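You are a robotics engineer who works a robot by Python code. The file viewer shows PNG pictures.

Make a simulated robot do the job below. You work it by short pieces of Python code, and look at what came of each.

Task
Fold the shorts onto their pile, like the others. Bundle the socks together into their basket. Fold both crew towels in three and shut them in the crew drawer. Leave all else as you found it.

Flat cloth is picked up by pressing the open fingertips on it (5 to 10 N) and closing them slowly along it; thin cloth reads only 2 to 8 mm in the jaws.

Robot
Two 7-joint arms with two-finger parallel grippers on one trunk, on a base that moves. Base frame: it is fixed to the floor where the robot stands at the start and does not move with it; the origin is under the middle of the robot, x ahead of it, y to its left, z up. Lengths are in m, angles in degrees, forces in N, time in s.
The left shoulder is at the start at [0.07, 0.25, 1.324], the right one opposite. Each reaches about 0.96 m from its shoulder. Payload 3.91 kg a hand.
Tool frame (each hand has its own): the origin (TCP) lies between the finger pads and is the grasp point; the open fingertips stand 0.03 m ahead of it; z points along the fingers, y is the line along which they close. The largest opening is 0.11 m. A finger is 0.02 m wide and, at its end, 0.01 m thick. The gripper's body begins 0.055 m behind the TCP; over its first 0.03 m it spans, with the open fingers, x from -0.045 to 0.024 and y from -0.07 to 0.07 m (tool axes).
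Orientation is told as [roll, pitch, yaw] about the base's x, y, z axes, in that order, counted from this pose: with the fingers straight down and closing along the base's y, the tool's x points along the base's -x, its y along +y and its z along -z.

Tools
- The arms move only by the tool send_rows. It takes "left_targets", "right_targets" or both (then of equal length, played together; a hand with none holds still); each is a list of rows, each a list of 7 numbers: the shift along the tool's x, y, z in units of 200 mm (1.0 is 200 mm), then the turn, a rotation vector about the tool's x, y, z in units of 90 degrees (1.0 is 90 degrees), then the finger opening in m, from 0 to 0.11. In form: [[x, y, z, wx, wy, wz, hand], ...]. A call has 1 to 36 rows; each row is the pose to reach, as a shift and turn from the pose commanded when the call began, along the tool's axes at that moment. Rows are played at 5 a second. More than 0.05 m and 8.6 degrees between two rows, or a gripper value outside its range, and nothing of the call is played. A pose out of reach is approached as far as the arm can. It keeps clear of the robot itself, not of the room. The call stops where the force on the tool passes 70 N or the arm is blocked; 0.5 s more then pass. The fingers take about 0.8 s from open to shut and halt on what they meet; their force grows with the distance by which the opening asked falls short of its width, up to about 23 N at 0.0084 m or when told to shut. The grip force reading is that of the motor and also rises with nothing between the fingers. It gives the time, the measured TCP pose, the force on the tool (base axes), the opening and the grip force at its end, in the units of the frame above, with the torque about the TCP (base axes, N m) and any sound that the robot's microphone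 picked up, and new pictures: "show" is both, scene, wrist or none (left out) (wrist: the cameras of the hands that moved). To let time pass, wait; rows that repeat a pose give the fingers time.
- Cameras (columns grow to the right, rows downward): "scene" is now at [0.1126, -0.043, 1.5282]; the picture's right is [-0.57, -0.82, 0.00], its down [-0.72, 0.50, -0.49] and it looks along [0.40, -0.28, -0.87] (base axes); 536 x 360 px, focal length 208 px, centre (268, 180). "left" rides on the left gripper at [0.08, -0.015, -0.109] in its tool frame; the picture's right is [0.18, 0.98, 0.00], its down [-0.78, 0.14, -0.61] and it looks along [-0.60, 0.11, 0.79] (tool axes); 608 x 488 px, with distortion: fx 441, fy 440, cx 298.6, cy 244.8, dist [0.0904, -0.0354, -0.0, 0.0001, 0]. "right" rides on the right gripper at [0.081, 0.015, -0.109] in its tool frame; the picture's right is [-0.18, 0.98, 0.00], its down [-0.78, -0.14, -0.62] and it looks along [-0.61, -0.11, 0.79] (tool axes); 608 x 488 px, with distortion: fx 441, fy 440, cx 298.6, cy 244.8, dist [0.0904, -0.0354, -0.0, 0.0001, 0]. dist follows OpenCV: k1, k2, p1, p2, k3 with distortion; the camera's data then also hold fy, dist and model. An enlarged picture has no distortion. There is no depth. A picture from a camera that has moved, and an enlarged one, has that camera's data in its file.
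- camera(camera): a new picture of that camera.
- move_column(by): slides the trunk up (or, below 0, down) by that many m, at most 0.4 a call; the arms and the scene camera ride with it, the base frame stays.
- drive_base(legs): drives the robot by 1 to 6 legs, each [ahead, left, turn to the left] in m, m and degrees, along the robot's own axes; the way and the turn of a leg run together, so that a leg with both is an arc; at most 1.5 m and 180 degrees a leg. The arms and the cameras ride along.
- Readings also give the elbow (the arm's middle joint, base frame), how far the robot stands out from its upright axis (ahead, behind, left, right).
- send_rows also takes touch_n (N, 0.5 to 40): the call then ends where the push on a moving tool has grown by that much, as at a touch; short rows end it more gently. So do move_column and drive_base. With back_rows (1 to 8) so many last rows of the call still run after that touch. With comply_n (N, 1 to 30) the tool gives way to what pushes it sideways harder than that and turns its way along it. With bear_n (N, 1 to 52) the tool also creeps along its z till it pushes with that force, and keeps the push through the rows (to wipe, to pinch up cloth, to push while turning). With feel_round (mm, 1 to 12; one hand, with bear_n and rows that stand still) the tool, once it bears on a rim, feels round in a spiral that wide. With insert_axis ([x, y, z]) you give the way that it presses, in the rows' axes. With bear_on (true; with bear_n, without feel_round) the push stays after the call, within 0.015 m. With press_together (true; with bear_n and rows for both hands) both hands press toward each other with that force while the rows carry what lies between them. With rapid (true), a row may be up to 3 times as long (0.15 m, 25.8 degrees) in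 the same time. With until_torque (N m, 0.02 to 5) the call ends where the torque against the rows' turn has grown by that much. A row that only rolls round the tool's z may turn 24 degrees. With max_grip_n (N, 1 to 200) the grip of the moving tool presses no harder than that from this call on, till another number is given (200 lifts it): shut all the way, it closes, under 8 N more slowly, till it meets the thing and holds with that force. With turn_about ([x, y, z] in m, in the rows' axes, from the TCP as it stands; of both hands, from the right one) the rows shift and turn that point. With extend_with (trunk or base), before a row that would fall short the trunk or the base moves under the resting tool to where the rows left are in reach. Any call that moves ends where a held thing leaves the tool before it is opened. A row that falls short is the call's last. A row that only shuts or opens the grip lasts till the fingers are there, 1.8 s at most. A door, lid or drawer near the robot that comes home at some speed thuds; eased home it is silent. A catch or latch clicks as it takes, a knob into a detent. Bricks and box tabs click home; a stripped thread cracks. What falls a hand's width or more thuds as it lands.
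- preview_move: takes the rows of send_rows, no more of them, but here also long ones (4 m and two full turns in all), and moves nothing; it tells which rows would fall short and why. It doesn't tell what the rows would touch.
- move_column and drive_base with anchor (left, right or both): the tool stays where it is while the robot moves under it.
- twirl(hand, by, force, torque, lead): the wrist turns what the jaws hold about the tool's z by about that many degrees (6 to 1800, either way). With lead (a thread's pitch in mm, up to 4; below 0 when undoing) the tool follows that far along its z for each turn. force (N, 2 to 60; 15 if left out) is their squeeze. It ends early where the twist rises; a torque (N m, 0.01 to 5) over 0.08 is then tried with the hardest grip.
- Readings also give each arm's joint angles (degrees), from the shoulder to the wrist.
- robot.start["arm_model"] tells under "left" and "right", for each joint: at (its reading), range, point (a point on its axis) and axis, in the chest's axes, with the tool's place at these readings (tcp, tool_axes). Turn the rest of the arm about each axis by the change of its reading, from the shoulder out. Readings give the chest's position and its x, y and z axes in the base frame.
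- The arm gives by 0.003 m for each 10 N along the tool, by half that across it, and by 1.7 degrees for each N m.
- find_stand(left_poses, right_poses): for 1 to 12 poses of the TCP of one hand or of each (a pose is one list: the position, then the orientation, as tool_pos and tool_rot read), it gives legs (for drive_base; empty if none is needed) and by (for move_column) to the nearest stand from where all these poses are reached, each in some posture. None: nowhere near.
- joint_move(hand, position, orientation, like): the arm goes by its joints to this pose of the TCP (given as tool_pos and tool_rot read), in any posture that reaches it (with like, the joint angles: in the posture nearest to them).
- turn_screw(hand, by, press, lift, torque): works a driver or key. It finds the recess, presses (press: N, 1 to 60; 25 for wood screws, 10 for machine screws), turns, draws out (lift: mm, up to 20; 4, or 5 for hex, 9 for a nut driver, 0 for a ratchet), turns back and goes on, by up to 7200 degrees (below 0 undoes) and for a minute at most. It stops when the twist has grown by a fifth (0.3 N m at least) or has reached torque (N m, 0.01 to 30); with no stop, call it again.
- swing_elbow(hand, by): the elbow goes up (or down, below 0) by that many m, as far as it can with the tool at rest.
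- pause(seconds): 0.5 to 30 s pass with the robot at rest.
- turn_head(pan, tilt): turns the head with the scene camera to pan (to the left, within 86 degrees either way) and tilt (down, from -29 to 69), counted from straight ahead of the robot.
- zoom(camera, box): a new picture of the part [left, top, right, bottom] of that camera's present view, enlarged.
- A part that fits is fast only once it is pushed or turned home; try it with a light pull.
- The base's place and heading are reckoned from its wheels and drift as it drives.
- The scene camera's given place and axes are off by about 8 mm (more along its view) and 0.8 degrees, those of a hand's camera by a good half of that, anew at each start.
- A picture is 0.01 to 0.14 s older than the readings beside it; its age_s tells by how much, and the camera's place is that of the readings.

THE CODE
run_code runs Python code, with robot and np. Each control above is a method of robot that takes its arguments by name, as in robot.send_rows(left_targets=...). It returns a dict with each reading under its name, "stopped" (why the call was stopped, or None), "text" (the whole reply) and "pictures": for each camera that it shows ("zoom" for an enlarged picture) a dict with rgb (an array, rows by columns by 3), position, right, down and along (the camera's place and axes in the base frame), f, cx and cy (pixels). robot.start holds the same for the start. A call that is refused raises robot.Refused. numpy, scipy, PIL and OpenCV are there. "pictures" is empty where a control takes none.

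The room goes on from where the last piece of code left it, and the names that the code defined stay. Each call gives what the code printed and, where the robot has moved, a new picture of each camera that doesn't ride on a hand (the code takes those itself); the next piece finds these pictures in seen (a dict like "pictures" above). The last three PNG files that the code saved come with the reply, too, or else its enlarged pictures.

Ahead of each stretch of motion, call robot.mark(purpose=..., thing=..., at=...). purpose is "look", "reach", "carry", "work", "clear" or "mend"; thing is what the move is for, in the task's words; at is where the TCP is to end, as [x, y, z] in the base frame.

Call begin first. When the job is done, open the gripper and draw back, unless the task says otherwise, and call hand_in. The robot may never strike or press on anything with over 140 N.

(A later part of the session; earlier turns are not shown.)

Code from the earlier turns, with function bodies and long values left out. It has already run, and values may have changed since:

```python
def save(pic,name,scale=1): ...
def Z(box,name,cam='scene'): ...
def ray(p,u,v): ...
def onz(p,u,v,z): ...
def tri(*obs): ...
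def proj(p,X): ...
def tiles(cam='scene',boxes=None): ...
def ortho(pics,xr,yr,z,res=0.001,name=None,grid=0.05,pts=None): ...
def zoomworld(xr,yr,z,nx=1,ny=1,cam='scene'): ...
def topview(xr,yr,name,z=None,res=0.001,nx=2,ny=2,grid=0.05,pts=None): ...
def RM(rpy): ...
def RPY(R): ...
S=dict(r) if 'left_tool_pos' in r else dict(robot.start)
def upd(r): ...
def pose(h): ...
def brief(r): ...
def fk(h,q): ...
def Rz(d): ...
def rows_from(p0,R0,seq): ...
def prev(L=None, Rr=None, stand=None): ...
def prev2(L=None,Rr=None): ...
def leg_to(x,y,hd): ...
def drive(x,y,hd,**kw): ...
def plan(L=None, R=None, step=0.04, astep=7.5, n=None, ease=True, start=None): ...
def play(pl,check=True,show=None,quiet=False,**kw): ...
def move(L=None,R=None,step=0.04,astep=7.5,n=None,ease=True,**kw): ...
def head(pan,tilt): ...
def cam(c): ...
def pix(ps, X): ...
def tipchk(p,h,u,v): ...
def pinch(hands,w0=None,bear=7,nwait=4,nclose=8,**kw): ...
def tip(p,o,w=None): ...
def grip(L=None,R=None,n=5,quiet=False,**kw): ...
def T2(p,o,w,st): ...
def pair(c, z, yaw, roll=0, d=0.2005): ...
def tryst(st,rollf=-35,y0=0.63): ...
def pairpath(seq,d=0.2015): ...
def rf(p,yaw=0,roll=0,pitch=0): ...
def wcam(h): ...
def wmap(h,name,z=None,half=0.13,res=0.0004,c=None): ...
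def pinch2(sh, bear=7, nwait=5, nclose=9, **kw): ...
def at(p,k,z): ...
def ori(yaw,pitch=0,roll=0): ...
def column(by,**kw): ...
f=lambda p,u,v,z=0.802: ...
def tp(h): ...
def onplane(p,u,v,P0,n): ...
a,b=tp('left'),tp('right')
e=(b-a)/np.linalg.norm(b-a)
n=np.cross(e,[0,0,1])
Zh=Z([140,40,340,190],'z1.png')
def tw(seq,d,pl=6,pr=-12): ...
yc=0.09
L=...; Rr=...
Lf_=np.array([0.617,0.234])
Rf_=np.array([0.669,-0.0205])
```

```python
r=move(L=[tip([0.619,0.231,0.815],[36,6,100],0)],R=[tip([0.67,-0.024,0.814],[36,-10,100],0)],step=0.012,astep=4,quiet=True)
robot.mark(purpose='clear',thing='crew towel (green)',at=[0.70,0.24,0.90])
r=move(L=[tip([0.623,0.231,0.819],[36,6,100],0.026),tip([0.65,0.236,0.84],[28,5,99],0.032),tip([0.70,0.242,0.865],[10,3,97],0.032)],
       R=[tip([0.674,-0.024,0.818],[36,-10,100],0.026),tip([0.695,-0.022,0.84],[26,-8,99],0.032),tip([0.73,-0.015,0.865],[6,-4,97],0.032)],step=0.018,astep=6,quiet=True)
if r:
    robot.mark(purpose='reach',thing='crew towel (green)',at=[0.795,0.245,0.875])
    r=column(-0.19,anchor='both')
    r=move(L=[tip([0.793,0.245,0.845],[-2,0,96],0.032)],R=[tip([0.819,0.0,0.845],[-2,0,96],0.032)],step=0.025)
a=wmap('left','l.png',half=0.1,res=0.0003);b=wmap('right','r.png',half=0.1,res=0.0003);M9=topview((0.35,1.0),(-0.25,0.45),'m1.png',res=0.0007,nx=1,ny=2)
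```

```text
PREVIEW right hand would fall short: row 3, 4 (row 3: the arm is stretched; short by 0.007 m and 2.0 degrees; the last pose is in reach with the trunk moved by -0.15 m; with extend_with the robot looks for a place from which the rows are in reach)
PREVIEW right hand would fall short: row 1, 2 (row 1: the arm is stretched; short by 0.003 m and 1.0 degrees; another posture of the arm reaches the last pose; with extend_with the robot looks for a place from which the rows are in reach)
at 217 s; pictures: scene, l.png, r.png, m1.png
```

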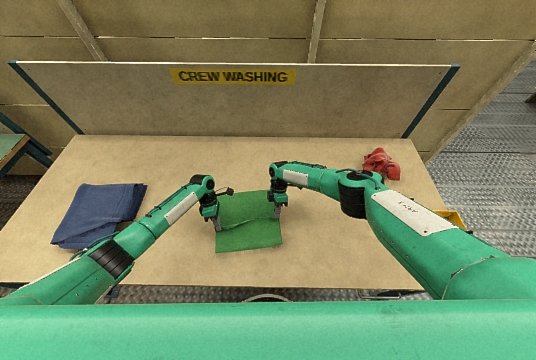

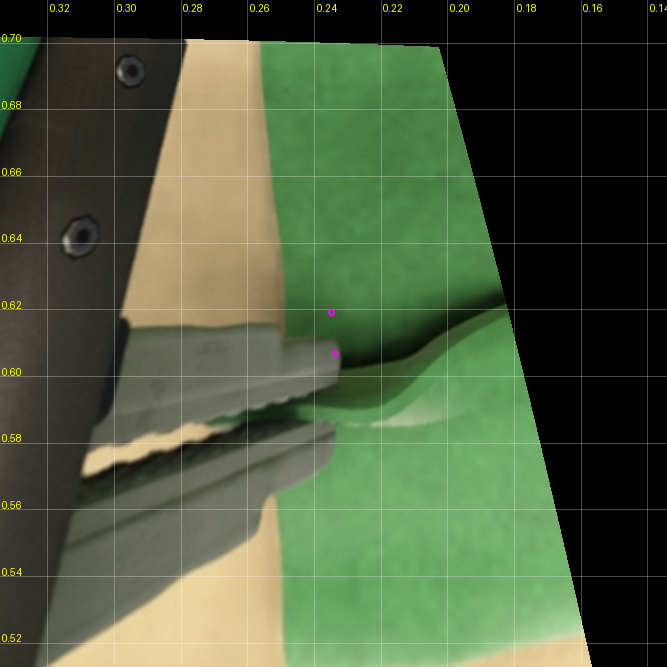

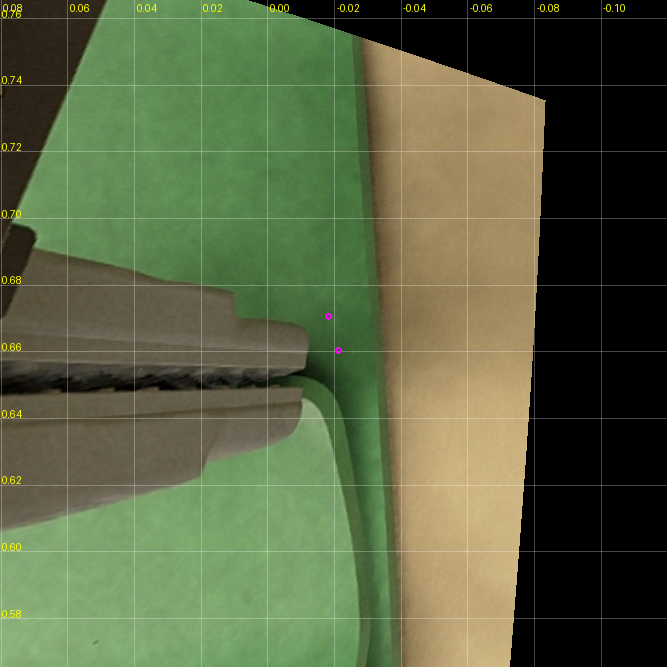

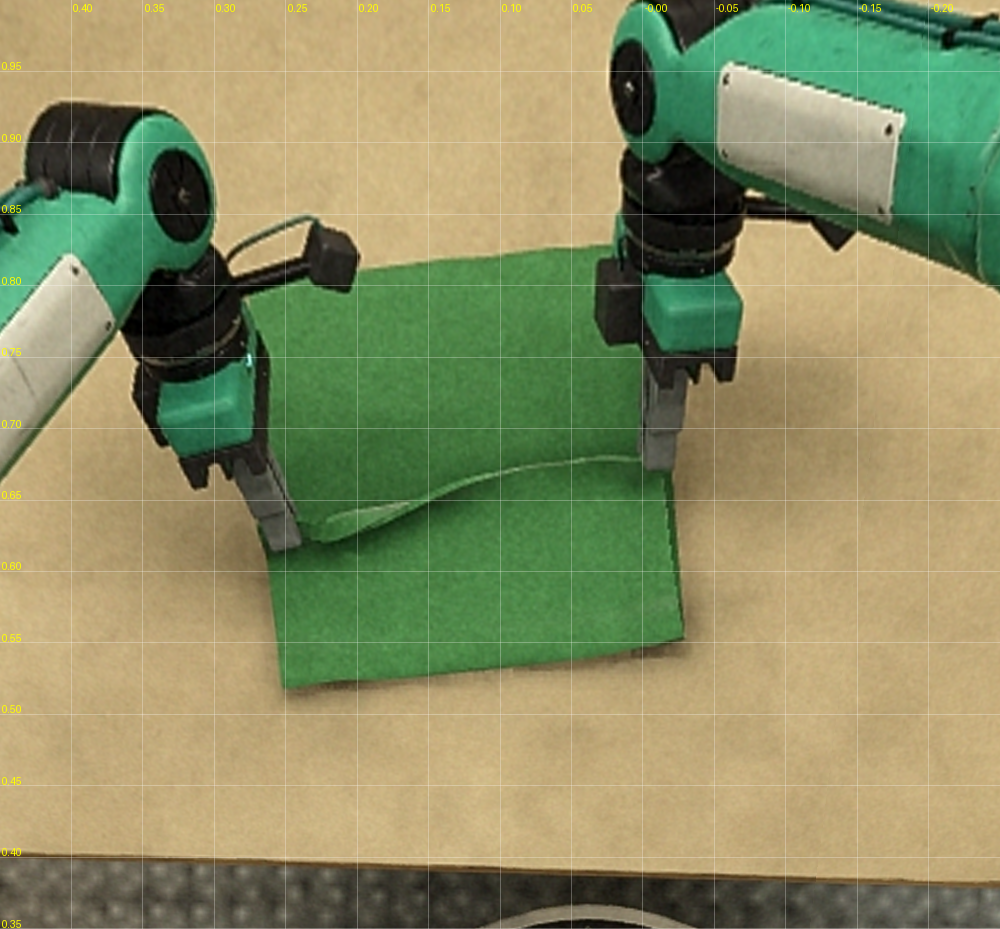

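```python
class Short(Exception): pass
def move(L=None,R=None,step=0.04,astep=7.5,n=None,ease=True,**kw):
    r=play(plan(L,R,step,astep,n,ease),**kw)
    if r is None: raise Short()
    if r['stopped'] and 'touch_n' not in kw: print('STOPPED',r['stopped']); raise Short()
    return r
robot.mark(purpose='work',thing='crew towel (green)',at=[0.635,0.235,0.845])
r=column(-0.19,anchor='both')
r=move(L=[tip([0.619,0.231,0.815],[36,6,100],0)],R=[tip([0.67,-0.024,0.814],[36,-10,100],0)],step=0.012,astep=4,quiet=True)
robot.mark(purpose='reach',thing='crew towel (green)',at=[0.793,0.245,0.875])
r=move(L=[tip([0.623,0.231,0.819],[36,6,100],0.026),tip([0.65,0.236,0.84],[28,5,99],0.032),tip([0.72,0.242,0.86],[10,3,97],0.032),tip([0.793,0.245,0.845],[-2,0,96],0.032)],
       R=[tip([0.674,-0.024,0.818],[36,-10,100],0.026),tip([0.695,-0.022,0.84],[26,-8,99],0.032),tip([0.755,-0.012,0.86],[8,-4,97],0.032),tip([0.819,0.0,0.845],[-2,0,96],0.032)],step=0.018,astep=6)
a=wmap('left','l.png',half=0.1,res=0.0003);b=wmap('right','r.png',half=0.1,res=0.0003);M9=topview((0.35,1.0),(-0.25,0.45),'m1.png',res=0.0007,nx=1,ny=2)
```

```text
column [0.143, 0.039, 1.2856] None
t 224.4 stopped: None
  left [0.7928, 0.2446, 0.8741] [-1.7, 0.2, 95.6] F [0.3, 0.2, 0.3] w 0.0311 g 0.1 el [0.4939, 0.4759, 1.0719] q [51.2, 31.3, -60.3, 80.9, 55.6, -89.5, 137.0]
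  right [0.8182, -0.0003, 0.8752] [-2.1, 0.0, 96.0] F [-0.3, 0.1, 0.4] w 0.0315 g 0.0 el [0.5911, -0.2739, 1.199] q [78.3, 10.8, -105.1, 64.3, 84.8, -68.0, -40.4]
  # left joints allow a turn about the tool's z of: [310.0, -80.0]
  # right joints allow a turn about the tool's z of: [210.0, -130.0]
at 224 s; pictures: scene, l.png, r.png, m1.png
```

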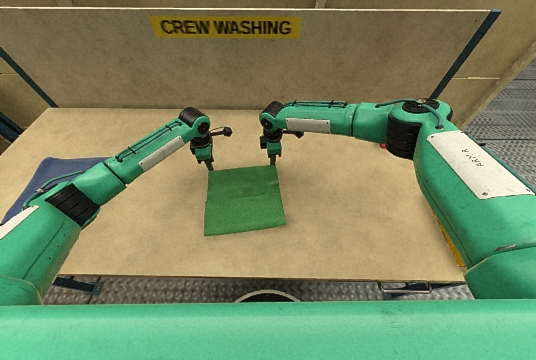

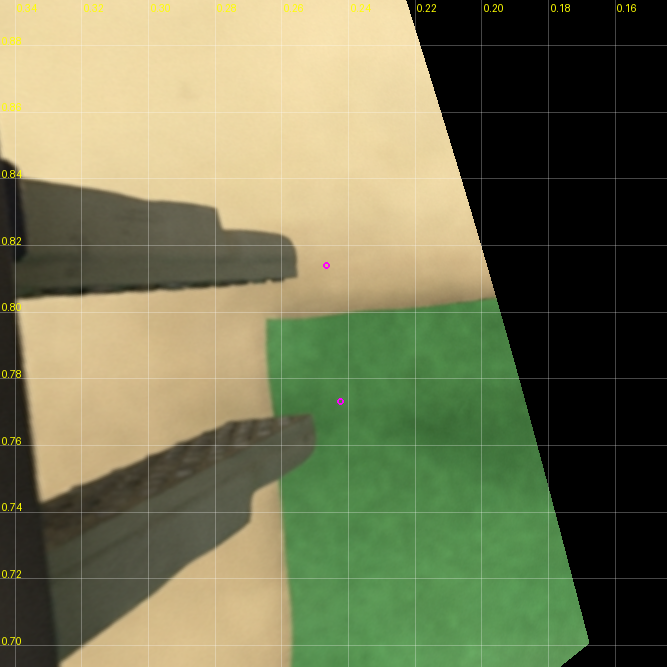

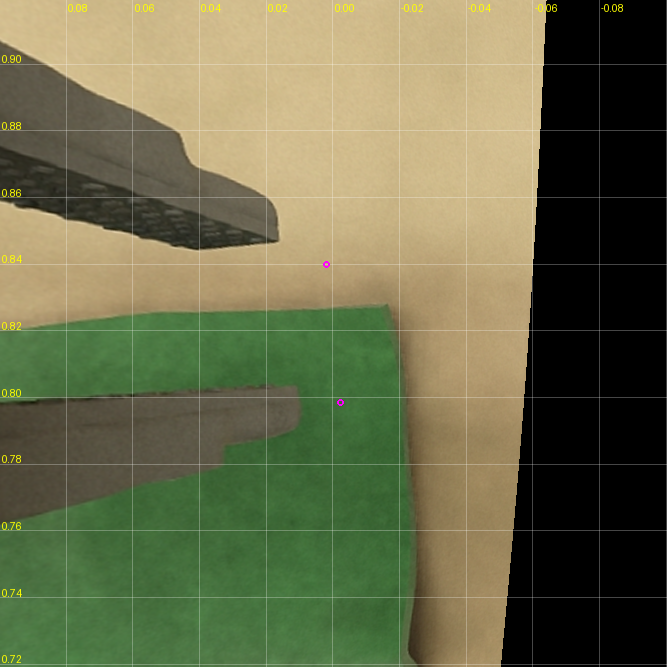

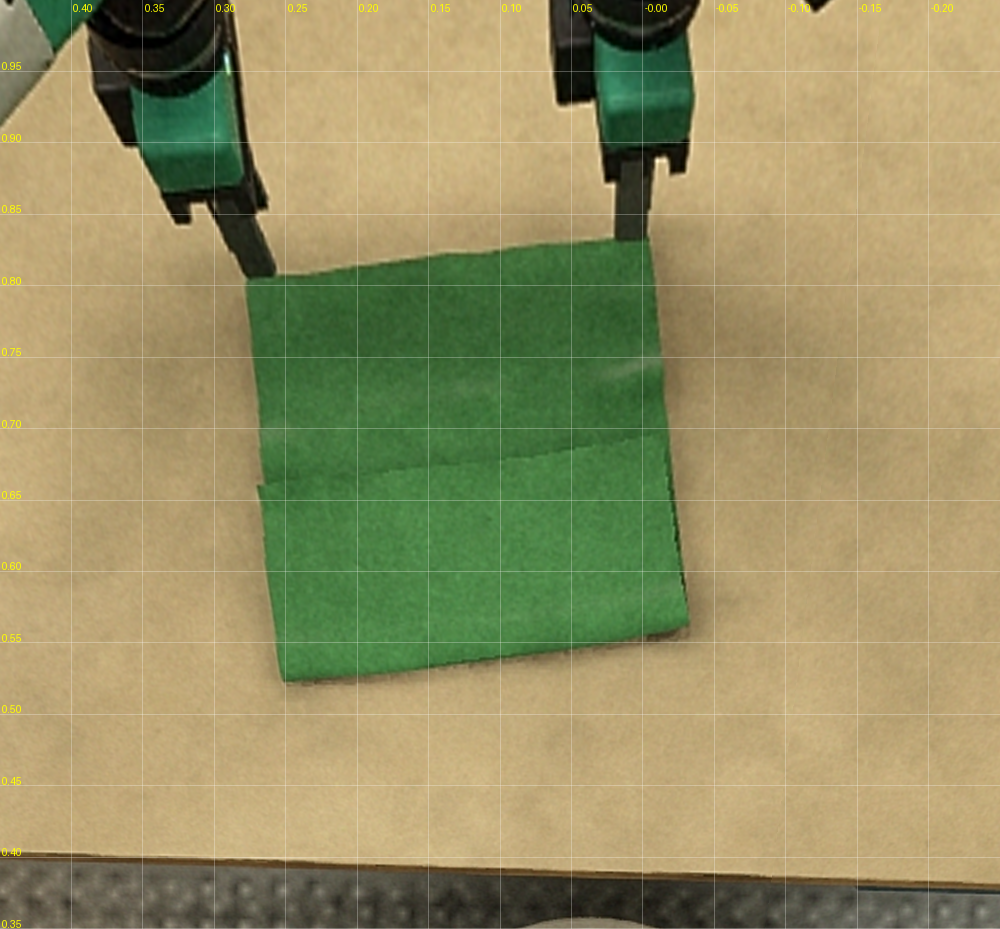

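```python
robot.mark(purpose='reach',thing='crew towel (green)',at=[0.789,0.247,0.832])
r=move(L=[tip([0.7886,0.247,0.807],[2,0,96],0.032)],R=[tip([0.8144,-0.002,0.806],[2,0,96],0.032)],step=0.014,quiet=True)
r=pinch2({'left':1,'right':1},bear=6,nwait=4,nclose=7)
save(cam('left'),'l.png',1.5);save(cam('right'),'r.png',1.5);M9=topview((0.45,0.95),(-0.15,0.4),'m1.png',res=0.0006,nx=1,ny=2)
```

```text
t 233.6 stopped: None
  left [0.777, 0.2449, 0.8317] [1.6, 0.2, 96.3] F [1.1, -0.5, 4.0] w 0.0038 g 23.2 el [0.4859, 0.4719, 1.0571] q [48.8, 30.5, -61.7, 77.8, 56.4, -87.4, 136.5]
  right [0.8037, -0.0041, 0.8331] [2.2, -0.1, 95.6] F [0.8, 0.1, 6.5] w 0.0073 g 6.1 el [0.5858, -0.2621, 1.1728] q [74.7, 9.2, -105.9, 59.8, 87.2, -68.1, -43.4]
  # left joints allow a turn about the tool's z of: [310.0, -80.0]
  # right joints allow a turn about the tool's z of: [210.0, -120.0]
at 234 s; pictures: scene, l.png, r.png, m1.png
```

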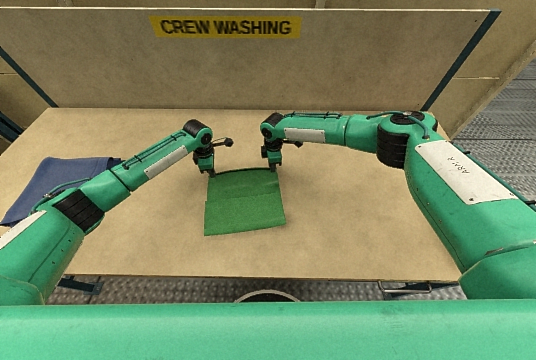

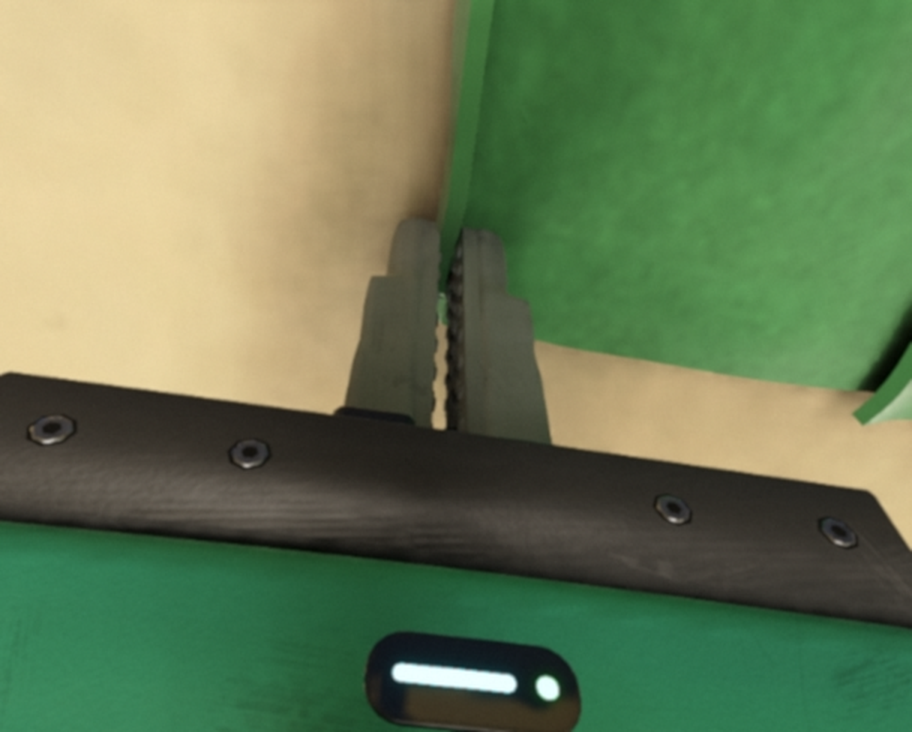

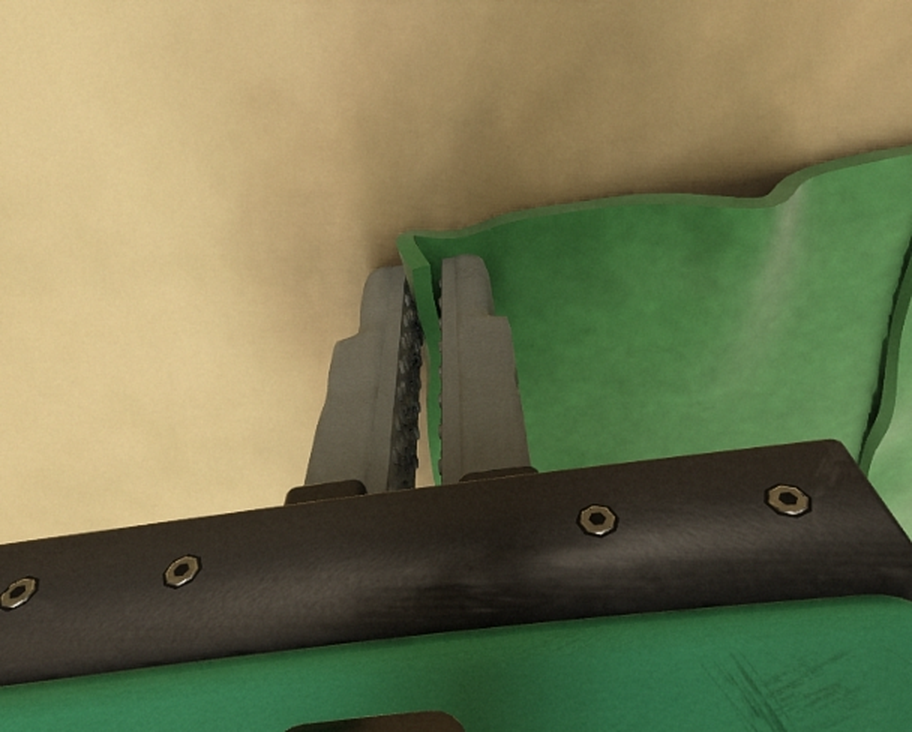

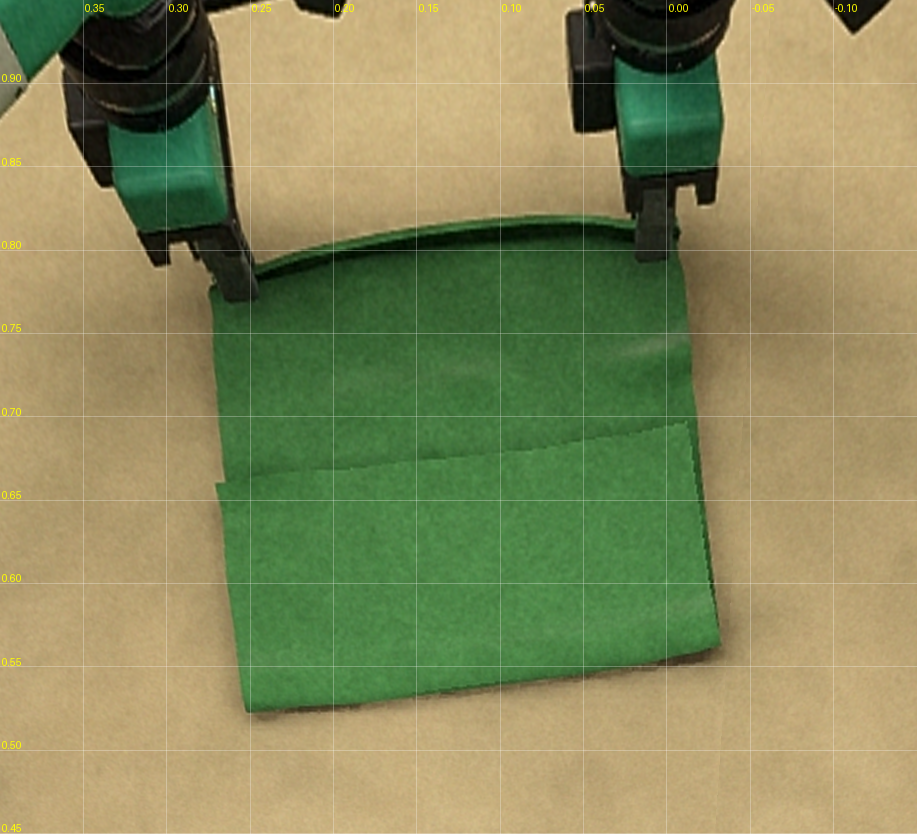

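```python
robot.mark(purpose='work',thing='crew towel (green)',at=[0.53,0.22,0.84])
def arc(a,b,seq,yaw,w=0,pitch=0):
    a=np.array(a,float);b=np.array(b,float)
    return [tip([*(a+(b-a)*k),z],[ro,pitch,yaw],w) for k,z,ro in seq]
seq=[(0.09,0.845,8),(0.30,0.888,4),(0.55,0.898,-10),(0.80,0.872,-26),(0.975,0.828,-40)]
r=move(L=arc([0.777,0.245],[0.549,0.222],seq,96.5),R=arc([0.804,-0.004],[0.580,-0.027],seq,96.5),step=0.018,astep=5)
save(cam('left'),'l.png');save(cam('right'),'r.png');M9=topview((0.45,0.95),(-0.15,0.4),'m1.png',res=0.0006,nx=1,ny=2)
```

```text
t 237.9 stopped: None
  left [0.5342, 0.221, 0.8495] [-39.8, -0.5, 96.2] F [1.1, -0.8, 0.0] w 0.0035 g 23.4 el [0.2521, 0.54, 0.9761] q [4.7, 41.6, -55.8, 130.6, -11.7, -83.7, 162.0]
  right [0.5642, -0.0284, 0.8471] [-40.2, 0.4, 96.7] F [-0.5, 2.9, 0.0] w 0.0028 g 22.8 el [0.5487, -0.3621, 1.1449] q [69.9, 23.6, -123.9, 121.7, 10.3, -82.5, 25.0]
  # left joints allow a turn about the tool's z of: [360.0, -70.0]
  # right joints allow a turn about the tool's z of: [250.0, -220.0]
at 238 s; pictures: scene, l.png, r.png, m1.png
```

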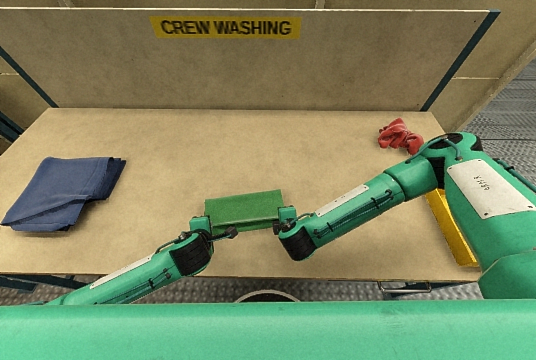

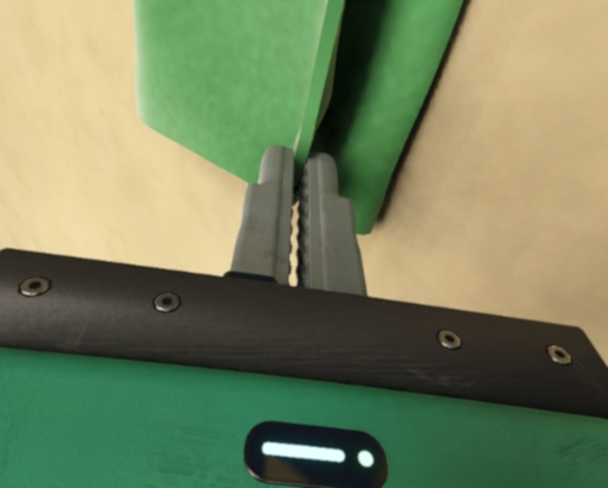

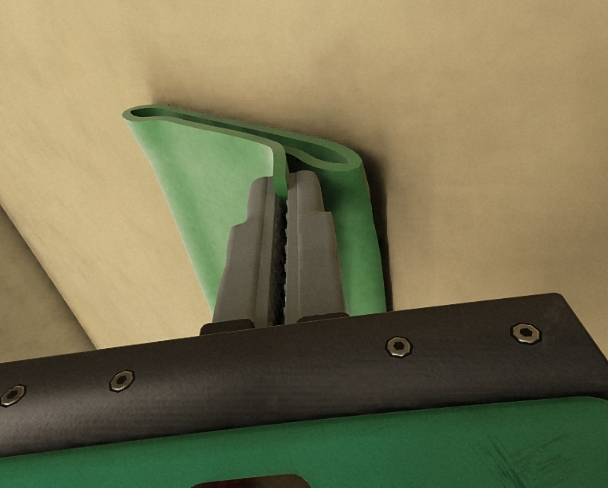

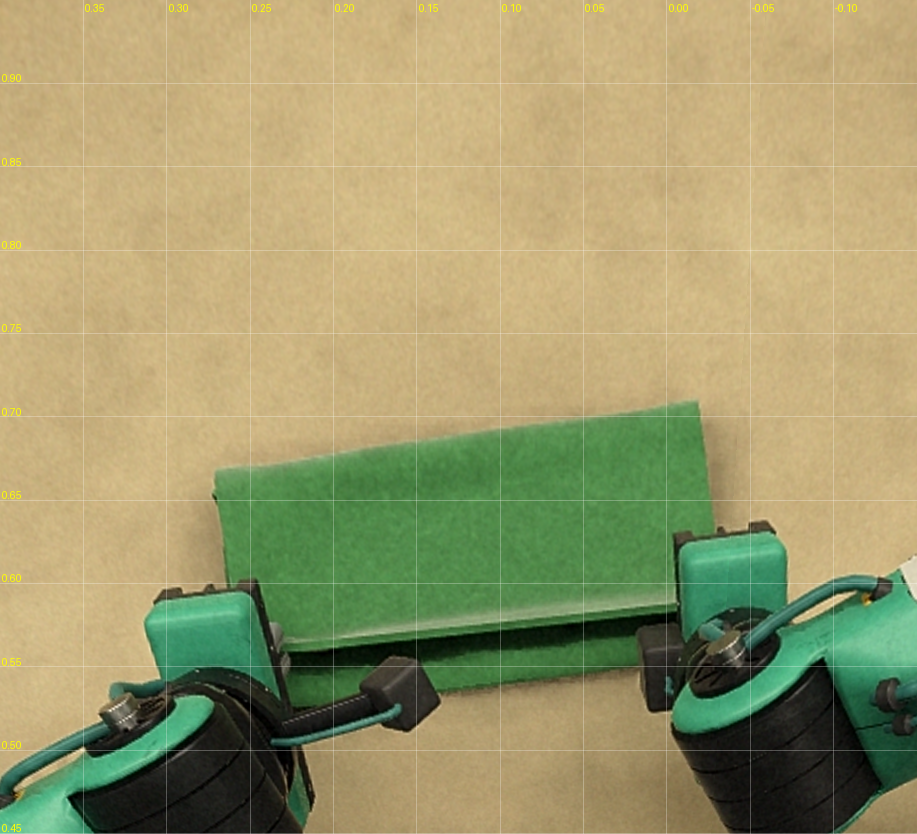

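```python
r=move(L=[tip([0.549,0.222,0.818],[-42,0,96.5],0)],R=[tip([0.579,-0.027,0.818],[-42,0,96.5],0)],step=0.01,astep=4,quiet=True)
robot.mark(purpose='clear',thing='crew towel (green)',at=[0.6,0.34,1.0])
r=move(L=[tip([0.546,0.222,0.823],[-42,0,96.5],0.024),tip([0.522,0.222,0.848],[-36,0,94],0.03),tip([0.54,0.27,0.92],[-15,0,60],0.04),tip([0.62,0.33,0.97],[0,0,20],0.04)],
       R=[tip([0.576,-0.027,0.823],[-42,0,96.5],0.024),tip([0.552,-0.031,0.848],[-36,0,94],0.03),tip([0.58,-0.11,0.92],[-15,0,60],0.04),tip([0.66,-0.24,0.97],[0,0,20],0.04)],step=0.022,astep=7)
M9=topview((0.45,0.95),(-0.15,0.4),'m1.png',res=0.0006,nx=1,ny=2)
z=Z([195,175,295,245],'z1.png'); save(z,'z1.png',2)
```

```text
t 243.0 stopped: None
  left [0.6193, 0.3317, 0.9994] [-0.4, 0.2, 20.3] F [0.0, 0.2, -0.1] w 0.0403 g 0.1 el [0.3789, 0.6061, 1.1079] q [39.5, 55.3, -43.6, 120.6, 68.0, -103.8, 72.5]
  right [0.6612, -0.2406, 1.0002] [0.0, 0.4, 19.8] F [0.3, 0.2, 0.3] w 0.0395 g 0.2 el [0.437, -0.5339, 1.2321] q [77.7, 55.6, -88.7, 112.1, 80.3, -84.6, 36.2]
  # left joints allow a turn about the tool's z of: [250.0, -100.0]
  # right joints allow a turn about the tool's z of: [140.0, -200.0]
at 243 s; pictures: scene, m1.png, z1.png
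```

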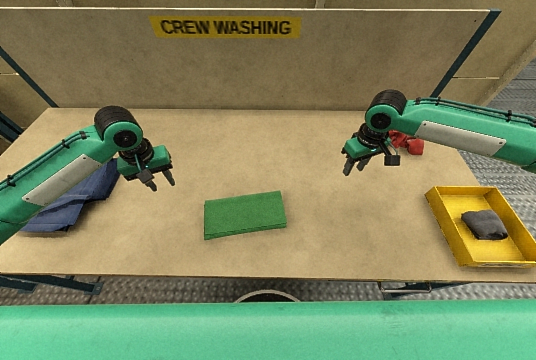

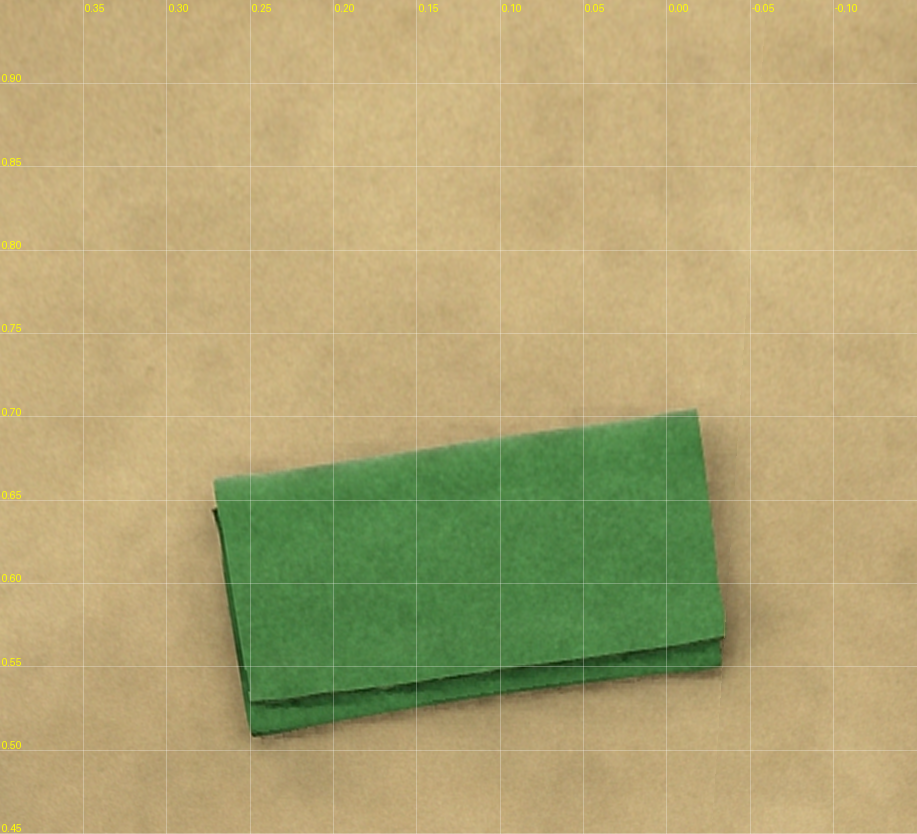

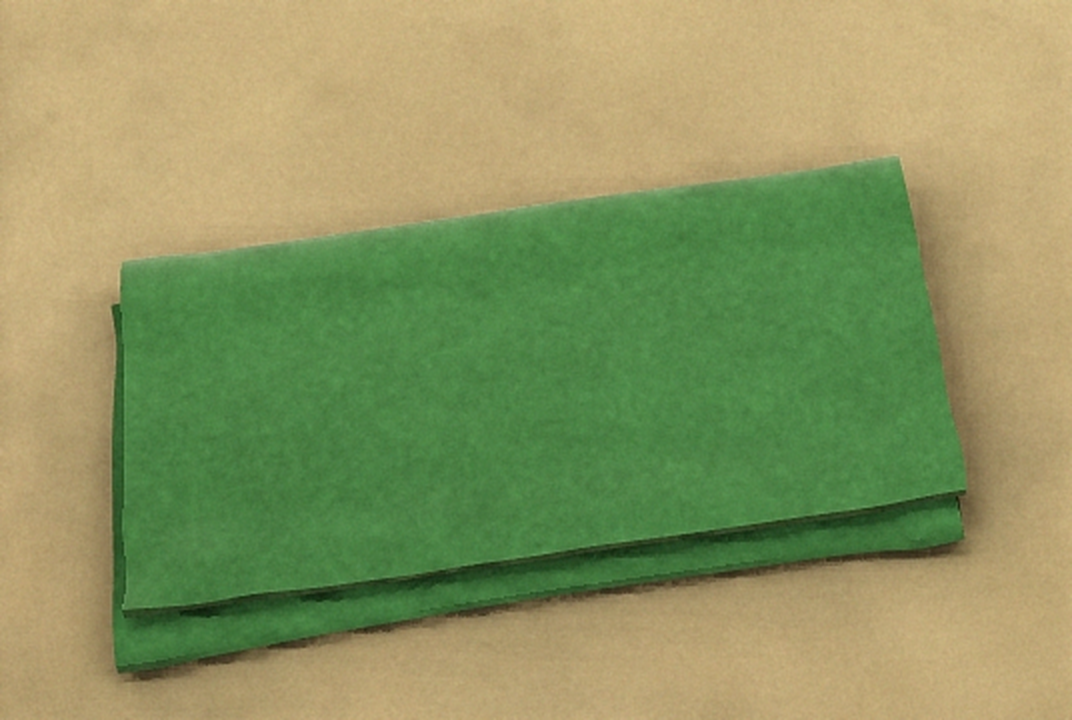

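```python
bx,by,bh=S['robot x, y, heading']
for z in (0.72,0.85,1.0):
  for x in (0.30,0.24,0.20,0.16,0.12,0.08):
    seq=[]
    for p,o in (([0.42,-0.3,z+0.05],[50,0,0]),([x,-0.2,z],[70,0,0]),([x,-0.02,z],[70,0,0])):
        q,oo=rf(p,o[2],o[0],o[1]); seq.append((q,oo,0.0,None))
    print(z,x,prev2(None,seq)[:140])
```

```text
0.72 0.3 every row is in reach
0.72 0.24 every row is in reach
0.72 0.2 every row is in reach
0.72 0.16 every row is in reach
0.72 0.12 every row is in reach
0.72 0.08 every row is in reach
0.85 0.3 every row is in reach
0.85 0.24 every row is in reach
0.85 0.2 every row is in reach
0.85 0.16 every row is in reach
0.85 0.12 every row is in reach
0.85 0.08 every row is in reach
1.0 0.3 every row is in reach
1.0 0.24 every row is in reach
1.0 0.2 right hand would fall short: row 3 (row 3: joint 4 at its end (1 is at the shoulder); short by 0.158 m and 0.0 degrees; the last pose is in 
1.0 0.16 right hand would fall short: row 2, 3 (row 2: joint 4 at its end (1 is at the shoulder); short by 0.036 m and 2.0 degrees; the last pose is 
1.0 0.12 right hand would fall short: row 2, 3 (row 2: joint 4 at its end (1 is at the shoulder); short by 0.092 m and 6.0 degrees; the last pose is 
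1.0 0.08 right hand would fall short: row 2, 3 (row 2: joint 4 at its end (1 is at the shoulder); short by 0.142 m and 8.0 degrees; the last pose is
at 243 s; pictures: scene
```

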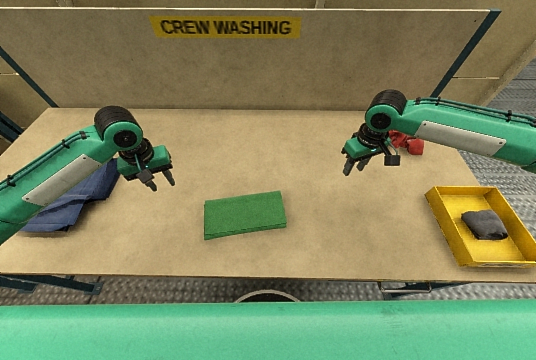

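```python
for z in (0.72,0.9):
  for x in (0.04,0.0,-0.05,-0.10):
    seq=[]
    for p,o in (([0.42,-0.3,z+0.05],[50,0,0]),([0.2,-0.3,z],[70,0,0]),([x,-0.25,z],[70,0,0]),([x,-0.02,z],[70,0,0])):
        q,oo=rf(p,o[2],o[0],o[1]); seq.append((q,oo,0.0,None))
    print(z,x,prev2(None,seq)[:140])
for st in [(0.16,-0.43,15,0),(0.16,-0.43,15,-0.06),(0.17,-0.40,18,-0.06),(0.17,-0.42,10,-0.08)]:
    print(st,prev2(None,[T2([0.98,-0.64,0.9],[0,0,0],.04,st),T2([1.02,-0.65,0.80],[0,0,0],.04,st)])[:150])
```

```text
0.72 0.04 every row is in reach
0.72 0.0 every row is in reach
0.72 -0.05 right hand would fall short: row 4 (row 4: the arm would meet the robot's body; short by 0.04 m and 0.0 degrees; no clear posture reaches th
0.72 -0.1 right hand would fall short: row 4 (row 4: the arm would meet the robot's body; short by 0.112 m and 0.0 degrees; no clear posture reaches t
0.9 0.04 right hand would fall short: row 4 (row 4: the arm would meet the robot's body; short by 0.075 m and 0.0 degrees; another posture of the arm
0.9 0.0 right hand would fall short: row 4 (row 4: the arm would meet the robot's body; short by 0.15 m and 0.0 degrees; another posture of the arm 
0.9 -0.05 right hand would fall short: row 3, 4 (row 3: joint 1, 6 at its end (1 is at the shoulder); short by 0.02 m and 0.0 degrees; no clear postur
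0.9 -0.1 right hand would fall short: row 3, 4 (row 3: joint 1, 6 at its end (1 is at the shoulder); short by 0.07 m and 0.0 degrees; no clear postur
(0.16, -0.43, 15, 0) right hand would fall short: row 2 (row 2: the arm is stretched; short by 0.003 m and 0.0 degrees; the last pose is in reach with the trunk moved by -
(0.16, -0.43, 15, -0.06) every row is in reach
(0.17, -0.4, 18, -0.06) every row is in reach
(0.17, -0.42, 10, -0.08) every row is in reach
at 243 s; pictures: scene
```

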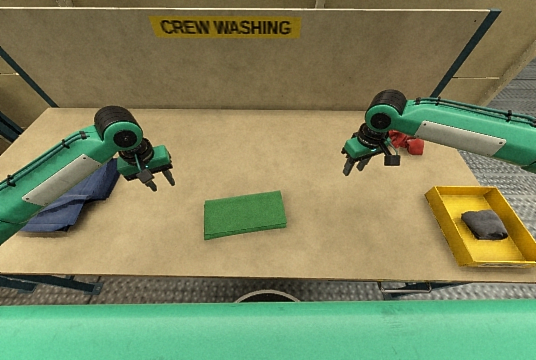

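```python
robot.mark(purpose='reach',thing='crew towel (red)',at=[1.0,-0.65,0.95])
r=drive(0.17,-0.42,15); brief(r)
Mr=topview((0.8,1.2),(-0.8,-0.35),'m1.png',res=0.0005,nx=1,ny=1,grid=0.02)
Zr=Mr[-1]; save(Zr,'z1.png',2)
```

```text
base [0.1582, -0.4265, 13.6] [0.58, 0.29, 0.66, 0.64]
t 245.9 stopped: None
  left [0.5564, -0.0224, 0.9988] [-0.4, 0.2, 34.9] F [0.5, 0.5, 0.2] w 0.0403 g 0.0 el [0.2552, 0.182, 1.1079] q [39.5, 55.3, -43.5, 120.7, 67.9, -103.7, 72.5]
  right [0.7403, -0.5656, 1.0002] [-0.1, 0.4, 34.4] F [0.1, 0.2, 0.1] w 0.0395 g 0.2 el [0.5969, -0.908, 1.2319] q [77.7, 55.5, -88.7, 112.0, 80.2, -84.6, 36.2]
at 246 s; pictures: scene, m1.png, z1.png
```

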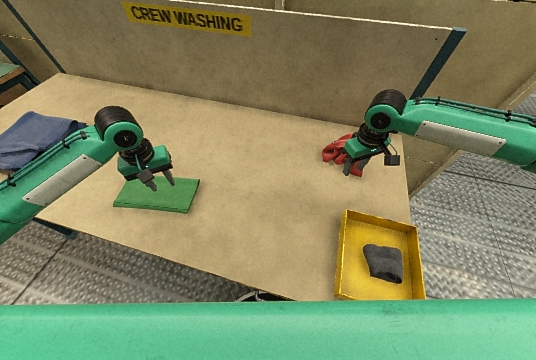

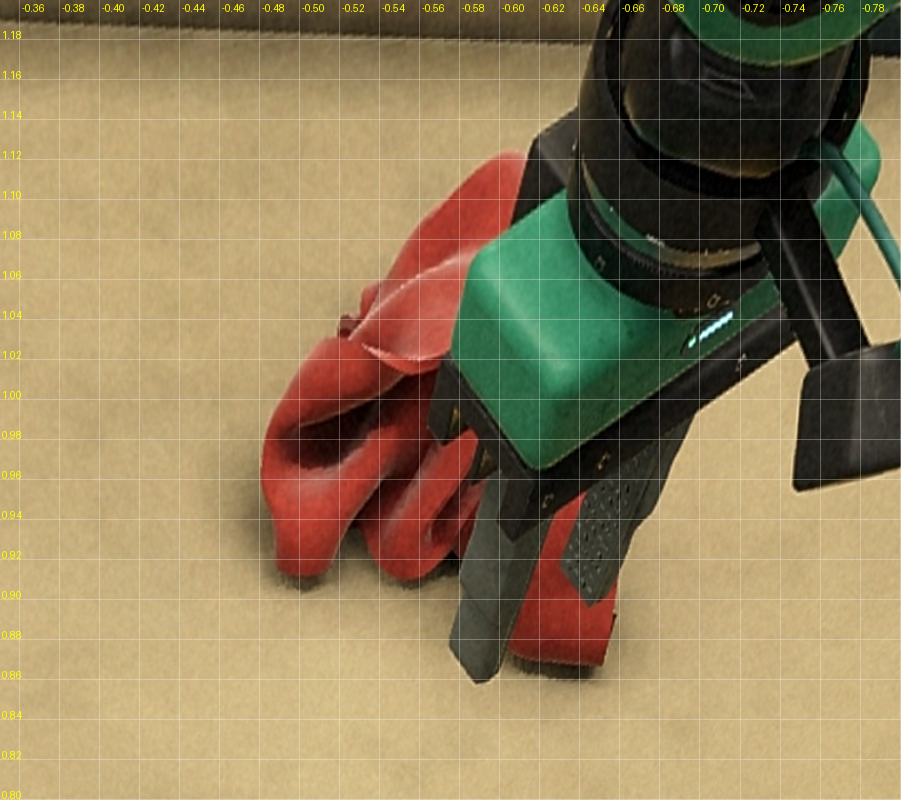

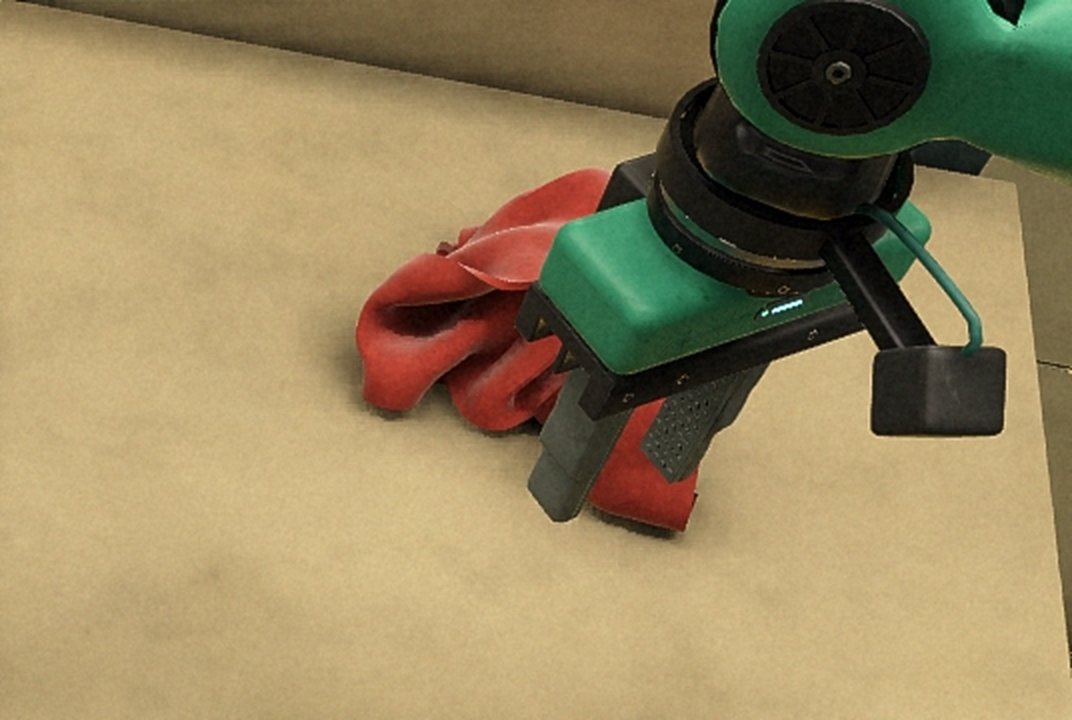

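```python
Ra=wcam('right'); save(Ra,'a.png',1.5)
robot.mark(purpose='reach',thing='crew towel (red)',at=[1.0,-0.67,0.97])
r=move(R=[tip([0.90,-0.64,0.965],[0,-3,0],0.04),tip([1.0,-0.67,0.94],[0,-6,-20],0.04)])
Rb=wcam('right'); save(Rb,'r.png',1.5); Zr=Z([305,115,395,190],'z1.png'); save(Zr,'z1.png',2)
```

```text
t 248.2 stopped: None
  left [0.5566, -0.0241, 0.9994] [-0.4, 0.1, 34.9] F [0.2, 0.2, -0.2] w 0.0403 g 0.1 el [0.2552, 0.182, 1.1079] q [39.4, 55.4, -43.5, 120.8, 67.9, -103.7, 72.6]
  right [0.9971, -0.671, 0.9688] [-0.2, -6.0, -20.0] F [-0.3, 0.5, 0.3] w 0.0395 g 0.1 el [0.6462, -0.8269, 1.215] q [77.0, 41.8, -84.8, 57.6, 78.9, -78.0, 50.3]
  # right joints allow a turn about the tool's z of: [120.0, -220.0]
at 248 s; pictures: scene, a.png, r.png, z1.png
```

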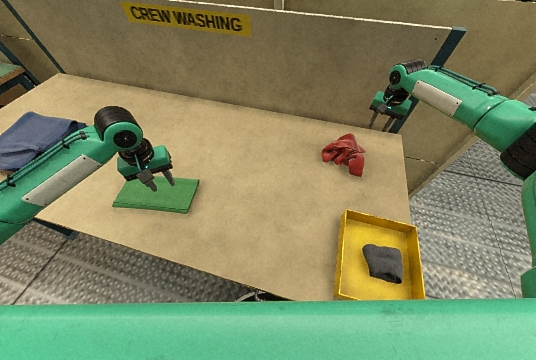

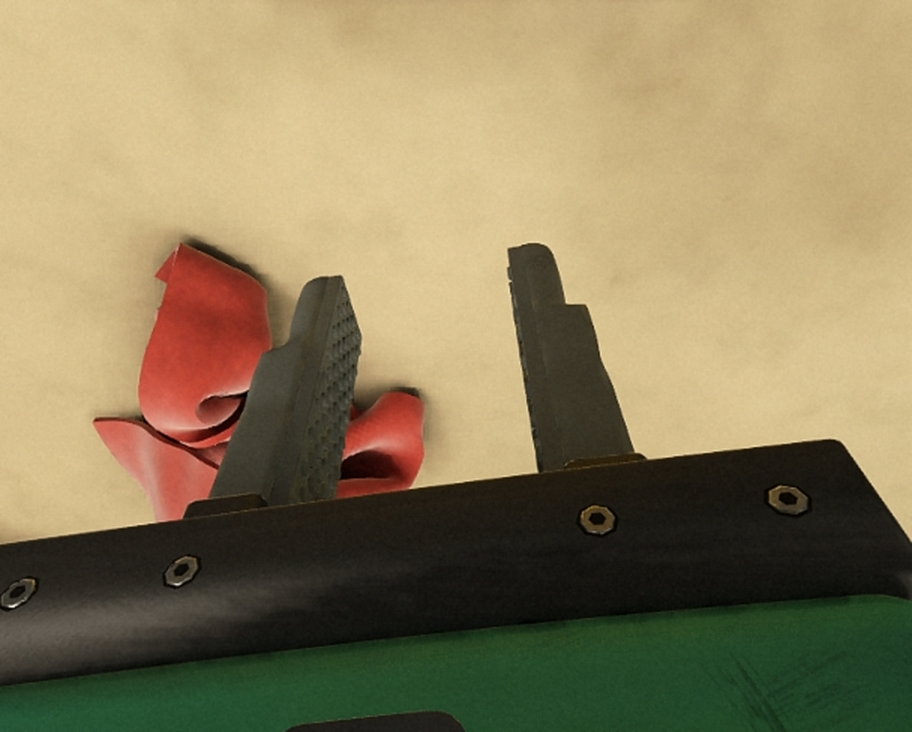

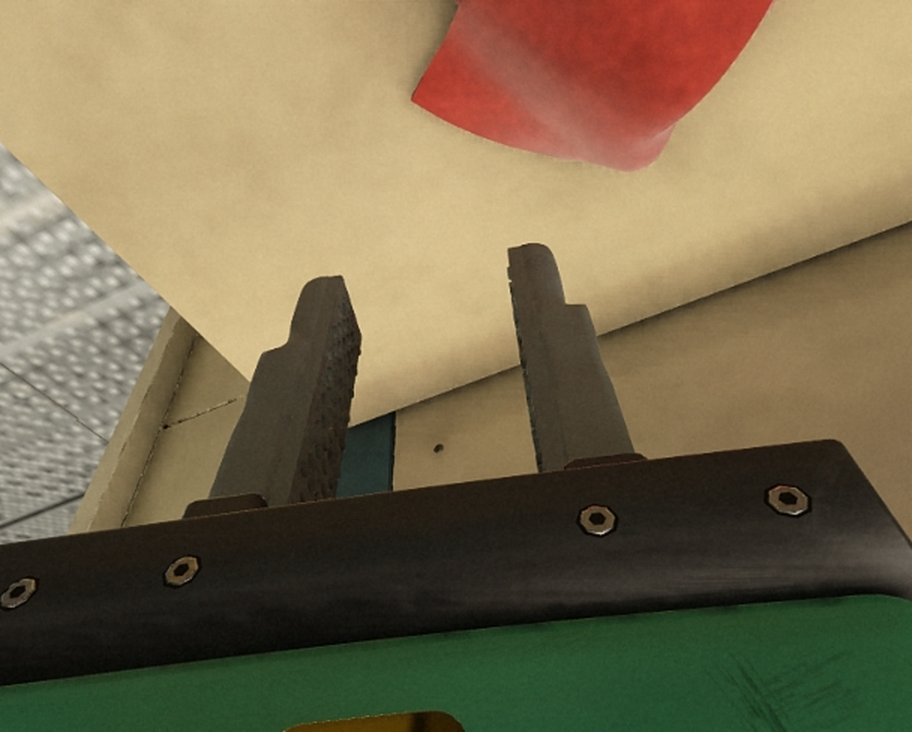

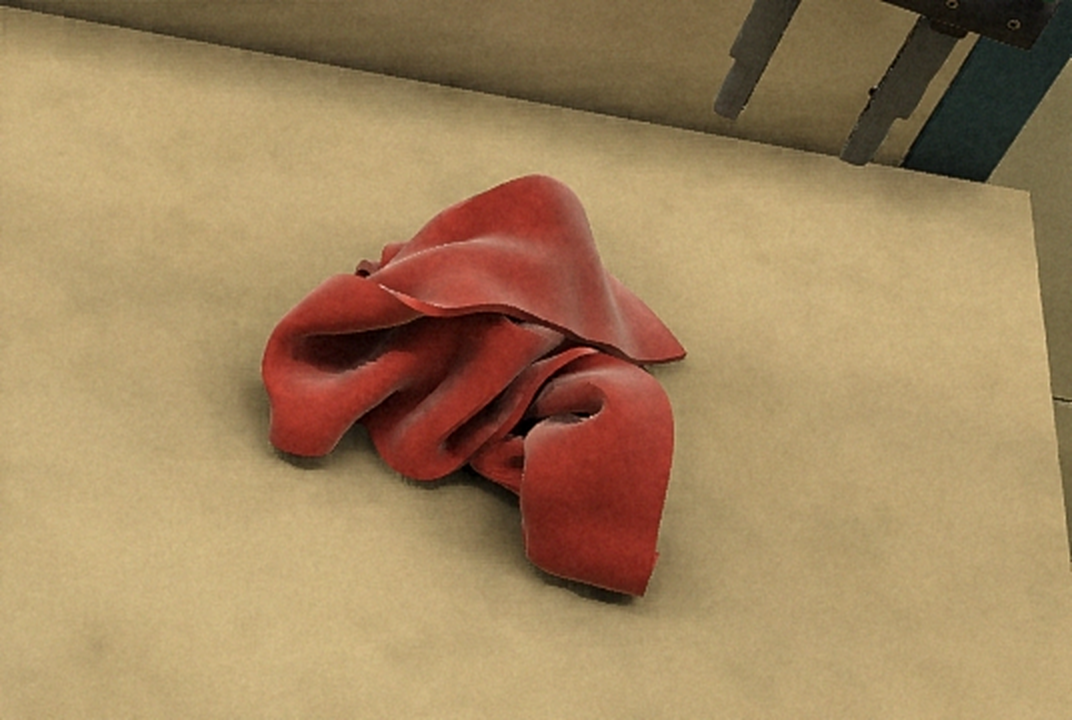

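```python
Cn=tri((Ra,94/1.5,420/1.5),(Rb,411/1.5,99/1.5)); print(Cn)
print('scene',onz(Zr,686/2,355/2,Cn[0][2]))
for z in(0.805,0.815,0.825): print(z,'far edge',onz(Rb,480/1.5,137/1.5,z).round(3),onz(Ra,125/1.5,468/1.5,z).round(3),'near edge',onz(Rb,447/1.5,35/1.5,z).round(3),onz(Ra,135/1.5,418/1.5,z).round(3))
a=wmap('right','r.png',half=0.1,res=0.0003,z=0.808)
```

```text
(array([ 0.99883135, -0.68208917,  0.8082198 ]), [0.0007, 0.0007])
scene [ 1.00717169 -0.66892891  0.8082198 ]
0.805 far edge [ 1.028 -0.666  0.805] [ 1.039 -0.661  0.805] near edge [ 0.987 -0.658  0.805] [ 0.991 -0.662  0.805]
0.815 far edge [ 1.023 -0.664  0.815] [ 1.026 -0.659  0.815] near edge [ 0.984 -0.656  0.815] [ 0.98  -0.659  0.815]
0.825 far edge [ 1.019 -0.662  0.825] [ 1.014 -0.657  0.825] near edge [ 0.981 -0.655  0.825] [ 0.969 -0.657  0.825]
at 248 s; pictures: r.png
```

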